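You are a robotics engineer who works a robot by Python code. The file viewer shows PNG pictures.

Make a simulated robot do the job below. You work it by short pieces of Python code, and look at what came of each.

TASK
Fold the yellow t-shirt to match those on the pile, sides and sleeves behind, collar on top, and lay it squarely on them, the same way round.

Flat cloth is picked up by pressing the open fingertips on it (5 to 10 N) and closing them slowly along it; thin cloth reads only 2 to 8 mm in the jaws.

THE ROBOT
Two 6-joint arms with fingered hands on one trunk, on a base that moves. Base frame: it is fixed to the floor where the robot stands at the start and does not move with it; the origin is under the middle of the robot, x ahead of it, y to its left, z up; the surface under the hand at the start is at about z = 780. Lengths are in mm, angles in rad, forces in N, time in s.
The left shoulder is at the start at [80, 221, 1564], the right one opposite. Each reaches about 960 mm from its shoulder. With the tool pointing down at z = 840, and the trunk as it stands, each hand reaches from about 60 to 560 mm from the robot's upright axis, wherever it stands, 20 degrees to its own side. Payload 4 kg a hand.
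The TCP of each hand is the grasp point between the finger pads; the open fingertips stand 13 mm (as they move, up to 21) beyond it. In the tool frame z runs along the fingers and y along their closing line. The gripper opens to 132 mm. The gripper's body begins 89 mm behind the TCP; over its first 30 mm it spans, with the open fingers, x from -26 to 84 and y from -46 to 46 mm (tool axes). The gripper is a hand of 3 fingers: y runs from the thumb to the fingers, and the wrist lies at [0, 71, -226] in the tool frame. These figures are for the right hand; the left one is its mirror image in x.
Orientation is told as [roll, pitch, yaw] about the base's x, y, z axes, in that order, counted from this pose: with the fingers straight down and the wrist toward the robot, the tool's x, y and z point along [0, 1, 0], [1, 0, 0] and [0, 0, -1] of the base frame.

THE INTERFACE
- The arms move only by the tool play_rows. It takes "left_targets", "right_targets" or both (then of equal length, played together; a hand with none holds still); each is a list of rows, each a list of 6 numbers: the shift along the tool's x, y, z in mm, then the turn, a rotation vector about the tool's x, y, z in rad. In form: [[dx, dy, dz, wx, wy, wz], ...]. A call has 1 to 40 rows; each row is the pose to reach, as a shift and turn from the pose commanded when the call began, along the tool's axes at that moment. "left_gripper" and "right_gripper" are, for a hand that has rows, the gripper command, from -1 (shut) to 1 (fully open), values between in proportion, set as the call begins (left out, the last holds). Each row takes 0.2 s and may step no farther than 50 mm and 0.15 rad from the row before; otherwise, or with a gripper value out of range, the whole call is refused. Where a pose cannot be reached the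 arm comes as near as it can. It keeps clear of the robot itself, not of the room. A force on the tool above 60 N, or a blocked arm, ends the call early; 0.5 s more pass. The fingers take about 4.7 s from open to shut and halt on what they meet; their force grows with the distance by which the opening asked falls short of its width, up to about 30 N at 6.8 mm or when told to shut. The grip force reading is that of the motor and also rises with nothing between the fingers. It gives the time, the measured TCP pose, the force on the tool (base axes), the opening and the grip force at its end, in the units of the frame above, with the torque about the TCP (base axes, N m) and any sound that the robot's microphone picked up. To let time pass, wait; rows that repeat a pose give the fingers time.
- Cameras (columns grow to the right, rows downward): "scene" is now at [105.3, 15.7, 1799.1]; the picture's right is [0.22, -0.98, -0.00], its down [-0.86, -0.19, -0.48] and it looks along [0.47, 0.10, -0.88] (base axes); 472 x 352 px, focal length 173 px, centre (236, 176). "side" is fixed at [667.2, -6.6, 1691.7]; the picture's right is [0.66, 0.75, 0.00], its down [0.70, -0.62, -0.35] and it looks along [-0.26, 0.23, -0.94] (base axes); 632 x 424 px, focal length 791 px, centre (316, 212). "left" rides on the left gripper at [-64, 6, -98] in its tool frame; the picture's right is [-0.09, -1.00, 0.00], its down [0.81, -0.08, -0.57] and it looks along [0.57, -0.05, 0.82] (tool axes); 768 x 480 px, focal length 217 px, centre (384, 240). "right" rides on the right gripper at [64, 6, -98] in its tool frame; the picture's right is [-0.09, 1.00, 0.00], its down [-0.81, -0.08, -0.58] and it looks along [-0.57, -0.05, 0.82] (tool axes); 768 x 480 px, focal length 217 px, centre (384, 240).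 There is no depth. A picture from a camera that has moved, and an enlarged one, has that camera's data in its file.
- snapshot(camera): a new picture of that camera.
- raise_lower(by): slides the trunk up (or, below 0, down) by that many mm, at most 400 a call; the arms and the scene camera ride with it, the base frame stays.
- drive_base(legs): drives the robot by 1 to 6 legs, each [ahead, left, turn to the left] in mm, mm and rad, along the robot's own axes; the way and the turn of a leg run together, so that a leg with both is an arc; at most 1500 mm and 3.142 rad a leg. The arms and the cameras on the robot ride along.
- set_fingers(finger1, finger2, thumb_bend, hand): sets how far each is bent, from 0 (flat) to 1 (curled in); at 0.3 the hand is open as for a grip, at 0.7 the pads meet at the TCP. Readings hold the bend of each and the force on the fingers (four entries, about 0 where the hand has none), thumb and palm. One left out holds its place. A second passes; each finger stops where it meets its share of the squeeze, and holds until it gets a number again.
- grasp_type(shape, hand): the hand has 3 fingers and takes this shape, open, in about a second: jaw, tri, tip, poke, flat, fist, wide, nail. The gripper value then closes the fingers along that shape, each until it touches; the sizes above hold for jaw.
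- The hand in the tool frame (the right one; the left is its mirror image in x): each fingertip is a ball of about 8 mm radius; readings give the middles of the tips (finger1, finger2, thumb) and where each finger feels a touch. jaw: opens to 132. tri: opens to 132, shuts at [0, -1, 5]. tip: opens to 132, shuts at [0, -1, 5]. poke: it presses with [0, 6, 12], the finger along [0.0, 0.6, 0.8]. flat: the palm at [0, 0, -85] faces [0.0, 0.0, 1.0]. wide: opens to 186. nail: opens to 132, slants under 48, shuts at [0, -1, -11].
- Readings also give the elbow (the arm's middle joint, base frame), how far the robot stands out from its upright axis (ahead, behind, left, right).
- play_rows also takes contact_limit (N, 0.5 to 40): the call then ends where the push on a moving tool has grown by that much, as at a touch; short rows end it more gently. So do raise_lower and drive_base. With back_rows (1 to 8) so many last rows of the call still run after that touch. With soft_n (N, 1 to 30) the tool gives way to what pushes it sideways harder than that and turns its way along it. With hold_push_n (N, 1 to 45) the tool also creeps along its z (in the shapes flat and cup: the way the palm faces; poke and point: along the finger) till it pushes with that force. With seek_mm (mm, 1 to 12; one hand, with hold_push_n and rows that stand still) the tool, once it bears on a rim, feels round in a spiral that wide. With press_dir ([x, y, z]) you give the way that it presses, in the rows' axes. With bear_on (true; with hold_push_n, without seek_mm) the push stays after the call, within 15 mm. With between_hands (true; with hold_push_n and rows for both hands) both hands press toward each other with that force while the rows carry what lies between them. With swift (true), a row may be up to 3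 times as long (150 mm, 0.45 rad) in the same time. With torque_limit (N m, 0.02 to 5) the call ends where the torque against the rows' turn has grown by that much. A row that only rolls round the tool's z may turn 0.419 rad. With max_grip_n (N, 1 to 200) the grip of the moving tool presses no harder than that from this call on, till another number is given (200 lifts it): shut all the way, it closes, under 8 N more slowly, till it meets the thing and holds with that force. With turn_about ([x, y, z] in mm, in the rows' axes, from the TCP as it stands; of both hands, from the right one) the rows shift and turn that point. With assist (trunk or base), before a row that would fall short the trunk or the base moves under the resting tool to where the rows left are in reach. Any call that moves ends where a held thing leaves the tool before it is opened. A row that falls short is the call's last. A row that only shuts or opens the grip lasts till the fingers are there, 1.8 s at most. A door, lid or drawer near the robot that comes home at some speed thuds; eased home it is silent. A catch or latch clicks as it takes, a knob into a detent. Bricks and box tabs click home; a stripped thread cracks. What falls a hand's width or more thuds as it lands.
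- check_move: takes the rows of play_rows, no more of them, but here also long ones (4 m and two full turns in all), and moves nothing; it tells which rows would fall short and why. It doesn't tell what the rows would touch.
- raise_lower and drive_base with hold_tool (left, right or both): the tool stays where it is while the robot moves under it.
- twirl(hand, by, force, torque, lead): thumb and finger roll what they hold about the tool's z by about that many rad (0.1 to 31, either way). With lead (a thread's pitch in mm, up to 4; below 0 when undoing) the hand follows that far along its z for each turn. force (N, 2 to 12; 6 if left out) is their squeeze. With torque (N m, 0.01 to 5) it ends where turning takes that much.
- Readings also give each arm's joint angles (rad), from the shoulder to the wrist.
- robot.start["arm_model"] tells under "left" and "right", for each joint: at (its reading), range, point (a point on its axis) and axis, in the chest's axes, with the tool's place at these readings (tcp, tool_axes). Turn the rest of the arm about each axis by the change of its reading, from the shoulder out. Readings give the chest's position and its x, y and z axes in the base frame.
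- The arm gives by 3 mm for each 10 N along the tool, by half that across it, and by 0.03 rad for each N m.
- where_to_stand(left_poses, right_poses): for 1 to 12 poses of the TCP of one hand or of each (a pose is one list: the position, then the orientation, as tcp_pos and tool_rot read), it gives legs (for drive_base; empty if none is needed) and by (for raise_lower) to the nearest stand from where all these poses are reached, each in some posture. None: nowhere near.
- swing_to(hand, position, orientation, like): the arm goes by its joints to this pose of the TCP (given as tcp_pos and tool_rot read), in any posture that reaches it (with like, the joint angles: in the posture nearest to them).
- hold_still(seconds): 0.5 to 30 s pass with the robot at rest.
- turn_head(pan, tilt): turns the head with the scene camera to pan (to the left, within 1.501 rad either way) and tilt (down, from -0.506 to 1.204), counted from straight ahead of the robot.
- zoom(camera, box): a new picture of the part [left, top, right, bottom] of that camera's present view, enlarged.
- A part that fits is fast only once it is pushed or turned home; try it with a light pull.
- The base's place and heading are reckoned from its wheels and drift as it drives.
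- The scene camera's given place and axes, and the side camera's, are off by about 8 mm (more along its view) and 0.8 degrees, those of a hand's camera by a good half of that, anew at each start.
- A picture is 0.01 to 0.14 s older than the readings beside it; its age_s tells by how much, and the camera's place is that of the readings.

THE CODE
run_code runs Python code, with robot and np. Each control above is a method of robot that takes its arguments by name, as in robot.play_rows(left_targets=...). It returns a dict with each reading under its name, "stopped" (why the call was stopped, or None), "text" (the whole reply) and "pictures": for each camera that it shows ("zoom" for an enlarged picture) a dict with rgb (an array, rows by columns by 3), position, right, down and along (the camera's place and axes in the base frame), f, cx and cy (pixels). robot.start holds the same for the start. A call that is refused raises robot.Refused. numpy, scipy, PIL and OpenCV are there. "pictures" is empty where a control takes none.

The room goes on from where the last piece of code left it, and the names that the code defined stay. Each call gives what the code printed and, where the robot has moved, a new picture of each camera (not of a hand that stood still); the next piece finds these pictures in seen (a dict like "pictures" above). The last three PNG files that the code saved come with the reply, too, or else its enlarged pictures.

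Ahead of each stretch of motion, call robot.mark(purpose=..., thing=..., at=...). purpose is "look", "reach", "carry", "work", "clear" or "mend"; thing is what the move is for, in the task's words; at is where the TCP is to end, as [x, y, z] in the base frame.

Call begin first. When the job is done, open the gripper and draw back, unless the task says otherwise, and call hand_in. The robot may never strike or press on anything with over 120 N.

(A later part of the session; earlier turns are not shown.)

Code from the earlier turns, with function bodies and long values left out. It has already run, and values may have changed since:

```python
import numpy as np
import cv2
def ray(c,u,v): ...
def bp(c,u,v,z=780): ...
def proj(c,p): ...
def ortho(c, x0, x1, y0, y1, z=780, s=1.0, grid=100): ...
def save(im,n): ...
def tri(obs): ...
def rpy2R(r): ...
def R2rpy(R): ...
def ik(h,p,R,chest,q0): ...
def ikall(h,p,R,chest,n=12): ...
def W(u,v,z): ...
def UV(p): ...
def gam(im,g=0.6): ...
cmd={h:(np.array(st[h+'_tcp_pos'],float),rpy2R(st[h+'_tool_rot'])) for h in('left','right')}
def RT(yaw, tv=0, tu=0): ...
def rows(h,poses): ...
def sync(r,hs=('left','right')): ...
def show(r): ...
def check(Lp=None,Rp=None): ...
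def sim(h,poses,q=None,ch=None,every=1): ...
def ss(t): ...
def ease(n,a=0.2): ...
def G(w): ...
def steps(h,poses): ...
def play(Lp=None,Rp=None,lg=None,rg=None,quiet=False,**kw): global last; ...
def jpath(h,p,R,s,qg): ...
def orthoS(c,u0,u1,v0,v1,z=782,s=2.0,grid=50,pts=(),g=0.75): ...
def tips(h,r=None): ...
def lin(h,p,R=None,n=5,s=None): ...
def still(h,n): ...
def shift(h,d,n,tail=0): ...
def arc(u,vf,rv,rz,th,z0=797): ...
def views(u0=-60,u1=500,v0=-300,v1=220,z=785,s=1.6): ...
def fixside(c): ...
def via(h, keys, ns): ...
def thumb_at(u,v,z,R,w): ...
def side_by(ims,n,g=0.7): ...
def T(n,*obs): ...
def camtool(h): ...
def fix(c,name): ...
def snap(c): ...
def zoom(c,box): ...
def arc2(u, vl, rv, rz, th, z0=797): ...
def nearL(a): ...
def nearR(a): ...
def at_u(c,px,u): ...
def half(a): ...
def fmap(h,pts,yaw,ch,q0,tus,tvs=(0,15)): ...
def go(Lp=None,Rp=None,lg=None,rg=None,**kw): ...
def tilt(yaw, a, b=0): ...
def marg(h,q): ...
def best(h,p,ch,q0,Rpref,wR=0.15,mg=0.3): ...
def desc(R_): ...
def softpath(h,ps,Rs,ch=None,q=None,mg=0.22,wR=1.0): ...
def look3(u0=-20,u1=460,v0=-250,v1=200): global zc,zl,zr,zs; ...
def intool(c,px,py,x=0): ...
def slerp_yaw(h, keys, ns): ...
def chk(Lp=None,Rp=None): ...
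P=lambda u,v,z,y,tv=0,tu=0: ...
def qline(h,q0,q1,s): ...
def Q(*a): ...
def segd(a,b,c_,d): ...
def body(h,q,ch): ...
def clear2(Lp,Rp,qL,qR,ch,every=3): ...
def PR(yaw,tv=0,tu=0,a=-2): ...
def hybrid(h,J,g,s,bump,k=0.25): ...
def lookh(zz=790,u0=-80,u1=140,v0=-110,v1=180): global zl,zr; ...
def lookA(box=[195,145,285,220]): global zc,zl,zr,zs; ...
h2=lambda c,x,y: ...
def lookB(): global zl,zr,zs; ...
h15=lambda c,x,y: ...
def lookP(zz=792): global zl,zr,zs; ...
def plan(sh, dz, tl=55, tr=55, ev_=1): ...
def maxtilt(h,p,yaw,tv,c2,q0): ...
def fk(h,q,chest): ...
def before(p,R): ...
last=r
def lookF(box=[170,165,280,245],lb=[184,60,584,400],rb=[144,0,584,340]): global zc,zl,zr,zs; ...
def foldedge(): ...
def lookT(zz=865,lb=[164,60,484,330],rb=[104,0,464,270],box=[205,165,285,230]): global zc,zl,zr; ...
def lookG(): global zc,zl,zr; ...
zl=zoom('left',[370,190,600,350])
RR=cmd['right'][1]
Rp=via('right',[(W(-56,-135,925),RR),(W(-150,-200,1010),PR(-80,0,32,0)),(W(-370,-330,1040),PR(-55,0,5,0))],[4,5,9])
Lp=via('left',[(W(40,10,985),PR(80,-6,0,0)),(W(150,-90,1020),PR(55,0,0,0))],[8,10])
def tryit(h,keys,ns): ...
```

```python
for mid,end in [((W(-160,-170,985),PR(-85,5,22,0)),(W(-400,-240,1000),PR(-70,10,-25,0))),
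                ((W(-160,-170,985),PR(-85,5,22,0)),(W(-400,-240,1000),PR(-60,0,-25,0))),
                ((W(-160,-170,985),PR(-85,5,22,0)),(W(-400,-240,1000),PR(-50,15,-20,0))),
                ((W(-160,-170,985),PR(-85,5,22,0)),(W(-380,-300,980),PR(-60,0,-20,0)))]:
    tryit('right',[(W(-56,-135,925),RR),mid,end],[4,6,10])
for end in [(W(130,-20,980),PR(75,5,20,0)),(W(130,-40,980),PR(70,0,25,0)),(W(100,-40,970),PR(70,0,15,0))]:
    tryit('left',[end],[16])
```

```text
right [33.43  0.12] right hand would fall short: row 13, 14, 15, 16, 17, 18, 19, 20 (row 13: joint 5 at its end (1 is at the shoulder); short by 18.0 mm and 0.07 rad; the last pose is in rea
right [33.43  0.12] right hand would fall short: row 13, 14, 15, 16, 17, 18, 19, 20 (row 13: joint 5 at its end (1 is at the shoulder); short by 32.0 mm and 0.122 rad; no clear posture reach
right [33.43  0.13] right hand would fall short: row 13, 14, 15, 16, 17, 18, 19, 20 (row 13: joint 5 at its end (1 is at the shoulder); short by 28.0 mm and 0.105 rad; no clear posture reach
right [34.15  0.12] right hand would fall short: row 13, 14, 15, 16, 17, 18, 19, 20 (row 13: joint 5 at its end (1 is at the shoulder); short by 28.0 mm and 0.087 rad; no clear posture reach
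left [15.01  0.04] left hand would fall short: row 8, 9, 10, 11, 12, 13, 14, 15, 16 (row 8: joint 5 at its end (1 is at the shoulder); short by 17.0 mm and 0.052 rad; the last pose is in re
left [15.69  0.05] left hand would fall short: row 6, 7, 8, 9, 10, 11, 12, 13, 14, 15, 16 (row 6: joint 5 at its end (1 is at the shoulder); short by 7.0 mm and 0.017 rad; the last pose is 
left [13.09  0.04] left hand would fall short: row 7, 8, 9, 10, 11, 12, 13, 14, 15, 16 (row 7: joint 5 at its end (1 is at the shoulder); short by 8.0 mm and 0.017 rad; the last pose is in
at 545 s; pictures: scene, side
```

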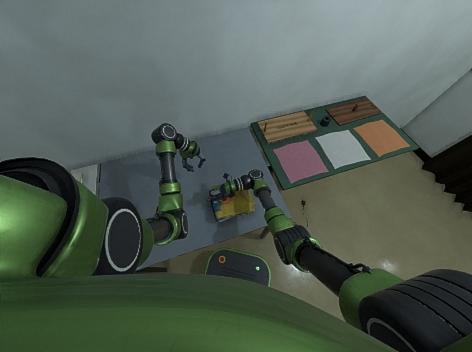

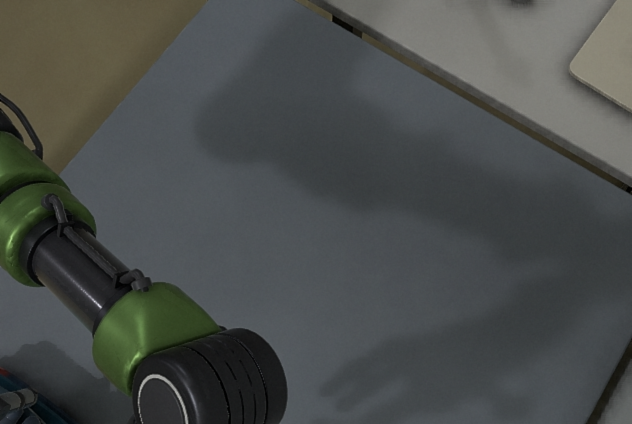

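```python
ch=np.array(last['chest position']);qR=np.array(last['right_joint angles']);qL=np.array(last['left_joint angles'])
res=[]
for yaw in(-90,-70,-45):
  for tv in(0,20,35):
    for tu in(40,20,0,-20):
        q,e=ik('right',W(-380,-240,1000),PR(yaw,tv,tu,0),ch,qR.copy())
        res.append((round(e,0),yaw,tv,tu,q.round(2)))
for x in res: print(x)
```

```text
(np.float64(66.0), -90, 0, 40, array([ 0.17,  0.14,  0.  ,  1.68,  1.48, -2.01,  1.74]))
(np.float64(62.0), -90, 0, 20, array([ 0.07,  0.08,  0.  ,  1.89,  1.15, -2.01,  1.67]))
(np.float64(53.0), -90, 0, 0, array([-0.09,  0.02,  0.  ,  2.06,  0.77, -2.01,  1.58]))
(np.float64(38.0), -90, 0, -20, array([-0.28, -0.01,  0.  ,  2.13,  0.37, -2.01,  1.53]))
(np.float64(63.0), -90, 20, 40, array([ 0.21,  0.04,  0.  ,  1.77,  1.49, -2.01,  1.39]))
(np.float64(38.0), -90, 20, 20, array([ 0.15, -0.02,  0.  ,  1.98,  1.19, -2.01,  1.34]))
(np.float64(10.0), -90, 20, 0, array([ 0.03, -0.06,  0.  ,  2.15,  0.87, -2.01,  1.33]))
(np.float64(0.0), -90, 20, -20, array([-0.19, -0.11,  0.  ,  2.26,  0.47, -1.9 ,  1.38]))
(np.float64(61.0), -90, 35, 40, array([ 0.25, -0.02,  0.  ,  1.8 ,  1.49, -2.01,  1.1 ]))
(np.float64(22.0), -90, 35, 20, array([ 0.23, -0.08,  0.  ,  2.  ,  1.25, -2.01,  1.06]))
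(np.float64(0.0), -90, 35, 0, array([ 0.13, -0.17,  0.  ,  2.19,  0.96, -1.89,  1.08]))
(np.float64(0.0), -90, 35, -20, array([-0.12, -0.29,  0.  ,  2.32,  0.56, -1.6 ,  1.19]))
(np.float64(109.0), -70, 0, 40, array([ 0.13,  0.09,  0.  ,  1.74,  1.43, -2.01,  1.47]))
(np.float64(103.0), -70, 0, 20, array([ 0.01,  0.02,  0.  ,  1.94,  1.06, -2.01,  1.36]))
(np.float64(90.0), -70, 0, 0, array([-0.14, -0.04,  0.  ,  2.08,  0.65, -2.01,  1.26]))
(np.float64(73.0), -70, 0, -20, array([-0.33, -0.07,  0.  ,  2.13,  0.26, -2.01,  1.22]))
(np.float64(100.0), -70, 20, 40, array([ 0.16, -0.02,  0.  ,  1.85,  1.35, -2.01,  1.06]))
(np.float64(72.0), -70, 20, 20, array([ 0.09, -0.08,  0.  ,  2.03,  1.03, -2.01,  1.  ]))
(np.float64(43.0), -70, 20, 0, array([-0.04, -0.11,  0.  ,  2.17,  0.71, -2.01,  1.01]))
(np.float64(17.0), -70, 20, -20, array([-0.24, -0.11,  0.  ,  2.24,  0.36, -2.01,  1.1 ]))
(np.float64(90.0), -70, 35, 40, array([ 0.2 , -0.08,  0.  ,  1.87,  1.3 , -2.01,  0.72]))
(np.float64(50.0), -70, 35, 20, array([ 0.16, -0.13,  0.  ,  2.05,  1.06, -2.01,  0.73]))
(np.float64(10.0), -70, 35, 0, array([ 0.07, -0.15,  0.  ,  2.2 ,  0.8 , -2.01,  0.81]))
(np.float64(0.0), -70, 35, -20, array([-0.16, -0.23,  0.  ,  2.31,  0.44, -1.82,  0.97]))
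(np.float64(157.0), -45, 0, 40, array([ 0.06, -0.01,  0.  ,  1.84,  1.23, -2.01,  0.98]))
(np.float64(144.0), -45, 0, 20, array([-0.06, -0.09,  0.  ,  2.02,  0.79, -2.01,  0.81]))
(np.float64(127.0), -45, 0, 0, array([-0.21, -0.14,  0.  ,  2.12,  0.39, -2.01,  0.74]))
(np.float64(108.0), -45, 0, -20, array([-0.38, -0.14,  0.  ,  2.13,  0.04, -2.01,  0.74]))
(np.float64(131.0), -45, 20, 40, array([ 0.1 , -0.1 ,  0.  ,  1.93,  1.04, -2.01,  0.46]))
(np.float64(101.0), -45, 20, 20, array([ 0.02, -0.15,  0.  ,  2.09,  0.74, -2.01,  0.47]))
(np.float64(72.0), -45, 20, 0, array([-0.12, -0.17,  0.  ,  2.2 ,  0.45, -2.01,  0.55]))
(np.float64(48.0), -45, 20, -20, array([-0.31, -0.17,  0.  ,  2.23,  0.13, -2.01,  0.7 ]))
(np.float64(108.0), -45, 35, 40, array([ 0.16, -0.13,  0.  ,  1.93,  0.98, -2.01,  0.13]))
(np.float64(68.0), -45, 35, 20, array([ 0.1 , -0.17,  0.  ,  2.1 ,  0.76, -2.01,  0.23]))
(np.float64(32.0), -45, 35, 0, array([-0.03, -0.19,  0.  ,  2.23,  0.52, -2.01,  0.4 ]))
(np.float64(4.0), -45, 35, -20, array([-0.24, -0.18,  0.  ,  2.29,  0.22, -2.01,  0.64]))
at 545 s; pictures: none, as the robot has not moved
```

```python
Rp=tryit('right',[(W(-56,-135,925),RR),(W(-170,-140,995),PR(-95,8,28,0)),(W(-400,-170,1020),PR(-102,20,0,0))],[4,6,10])
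Lp=tryit('left',[(W(110,10,1000),PR(102,18,0,0))],[20])
robot.mark(purpose='clear',thing='yellow t-shirt',at=list(W(-400,-170,1020)))
ok=all('every row is in reach' in robot.check_move(**{h+'_targets':rows(h,pp)})['text'] for h,pp in(('left',Lp),('right',Rp)))
print(ok)
if ok:
    r=go(None,Rp[:6],quiet=True)
    r=go(via('left',[(W(110,10,1000),PR(102,18,0,0))],[14]),Rp[6:],lg=1,rg=1)
    zc=zoom('scene',[200,165,280,230]);save(gam(cv2.resize(zc['rgb'],None,fx=2,fy=2,interpolation=cv2.INTER_CUBIC),0.8),'a.png')
```

```text
right [31.1  0.1] every row is in reach
left [10.52  0.04] every row is in reach
True
t 549.7 stopped None chest [-7.4, -246.9, 1444.1]
left uvz [ 106.38    8.39 1000.8 ] rot [-17.6   3.8 115.6] F [3.0, -0.5, -0.4] w 131.5 gf 0.2 q [0.744, -0.103, 0.0, 2.217, 0.778, -1.735, 1.742]
   tips [[-11.8, 74.1, 5.0], [11.0, 74.3, 5.3], [-0.6, -75.4, 3.6]] ff [0.0, 0.0, 0.1, 0.0, 0.1, 0.0]
right uvz [-402.02 -171.52 1019.3 ] rot [ 19.7   4.4 -86.9] F [0.1, 0.6, -1.3] w 131.1 gf 0.1 q [0.005, 0.129, 0.0, 2.0, 0.913, -1.923, 1.541]
   tips [[11.6, 74.4, 4.9], [-12.2, 72.7, 5.2], [0.1, -75.0, 4.0]] ff [0.1, 0.1, 0.0, 0.1, 0.0, 0.0]
at 550 s; pictures: scene, right, left, side, a.png
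```

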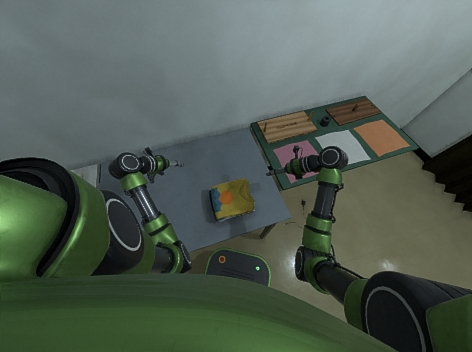

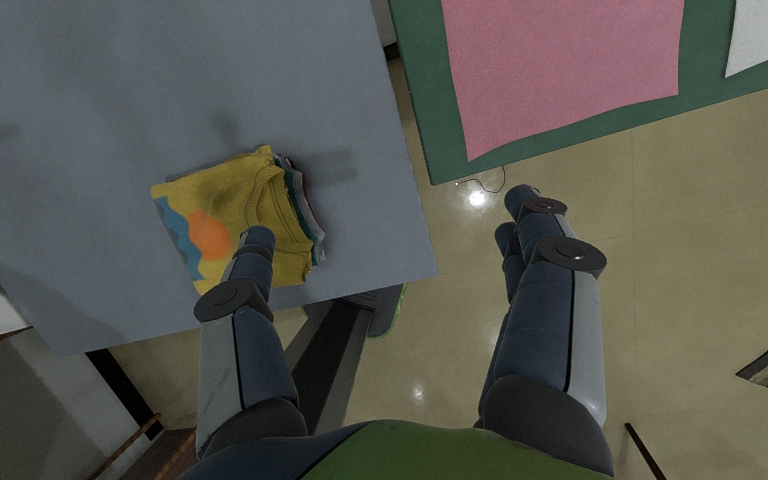

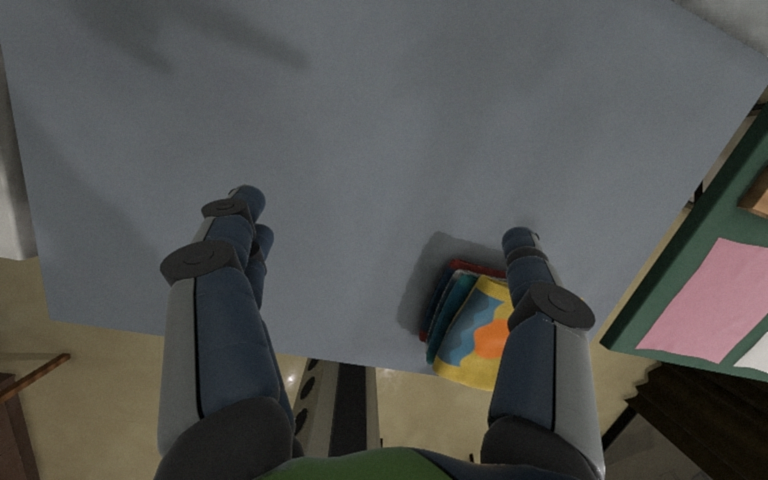

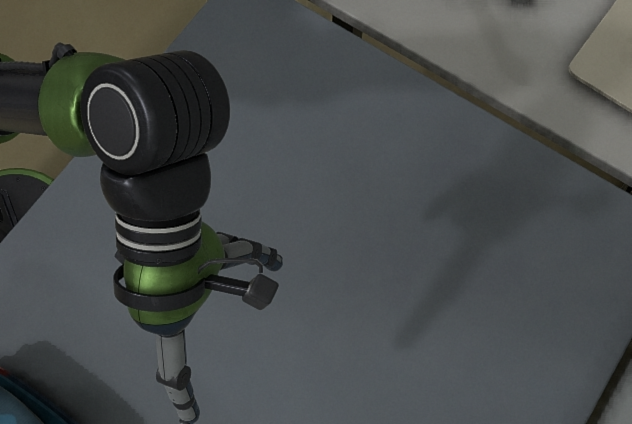

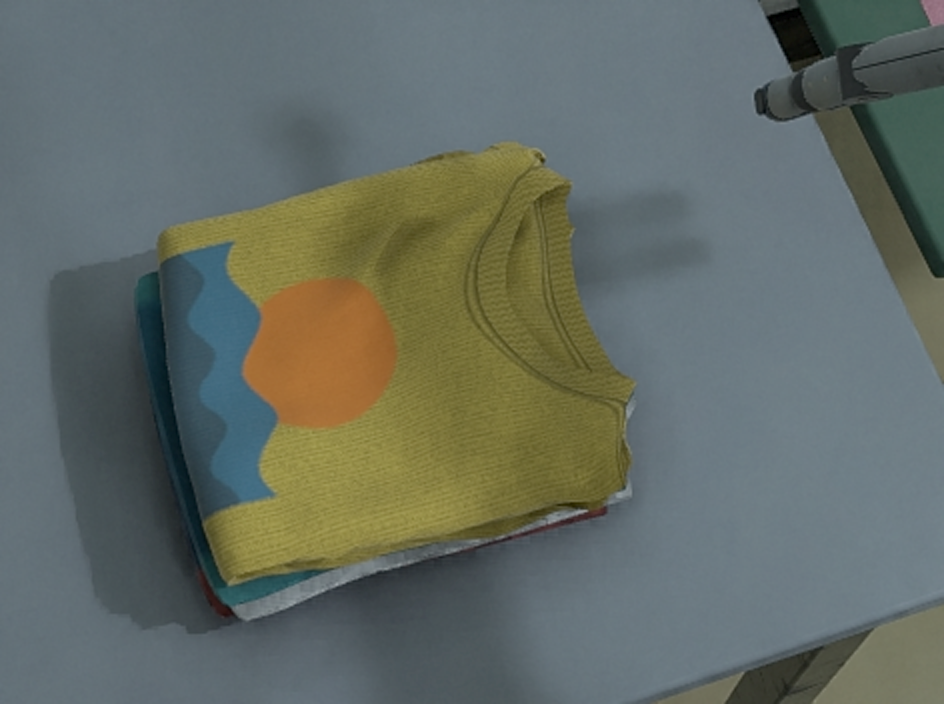

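```python
zr=zoom('right',[130,125,370,315]);save(gam(zr['rgb'],0.7),'a.png')
zc=zoom('scene',[200,165,280,230])
side_by([orthoS(zc,-320,0,-290,-10,z=858,s=2,grid=20),orthoS(zr,-320,0,-290,-10,z=858,s=2,grid=20)],'b.png',1)
zl=zoom('left',[390,230,570,410]);save(gam(zl['rgb'],0.7),'c.png')
```

```text
at 550 s; pictures: a.png, b.png, c.png
```

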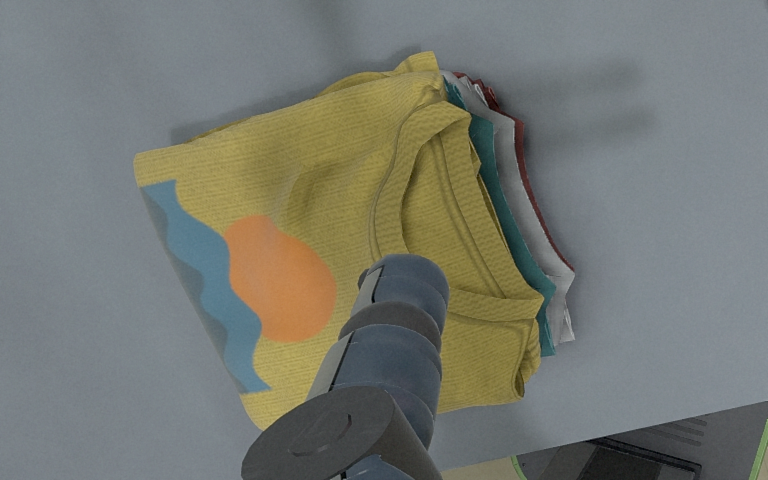

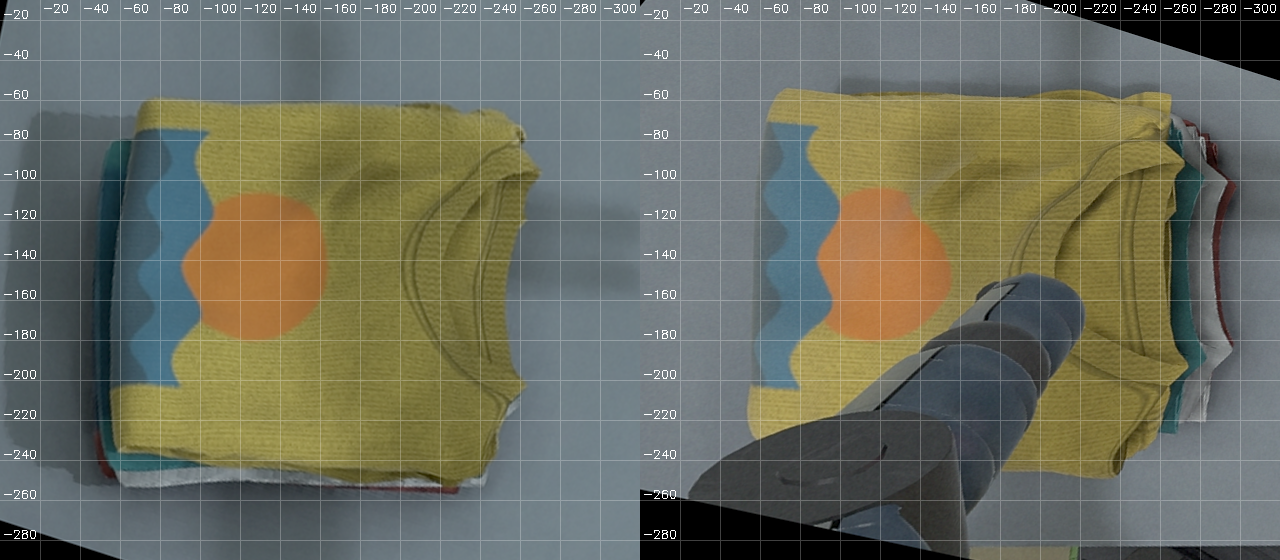

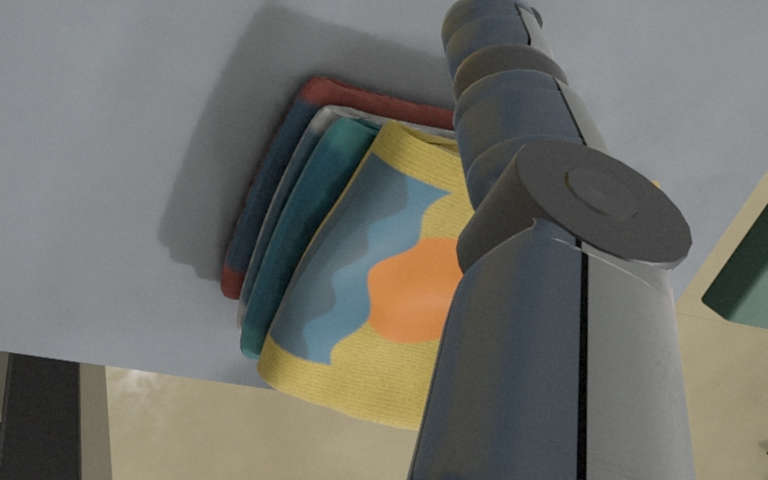

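Request:
hand_in()

```text
Handed in.
```

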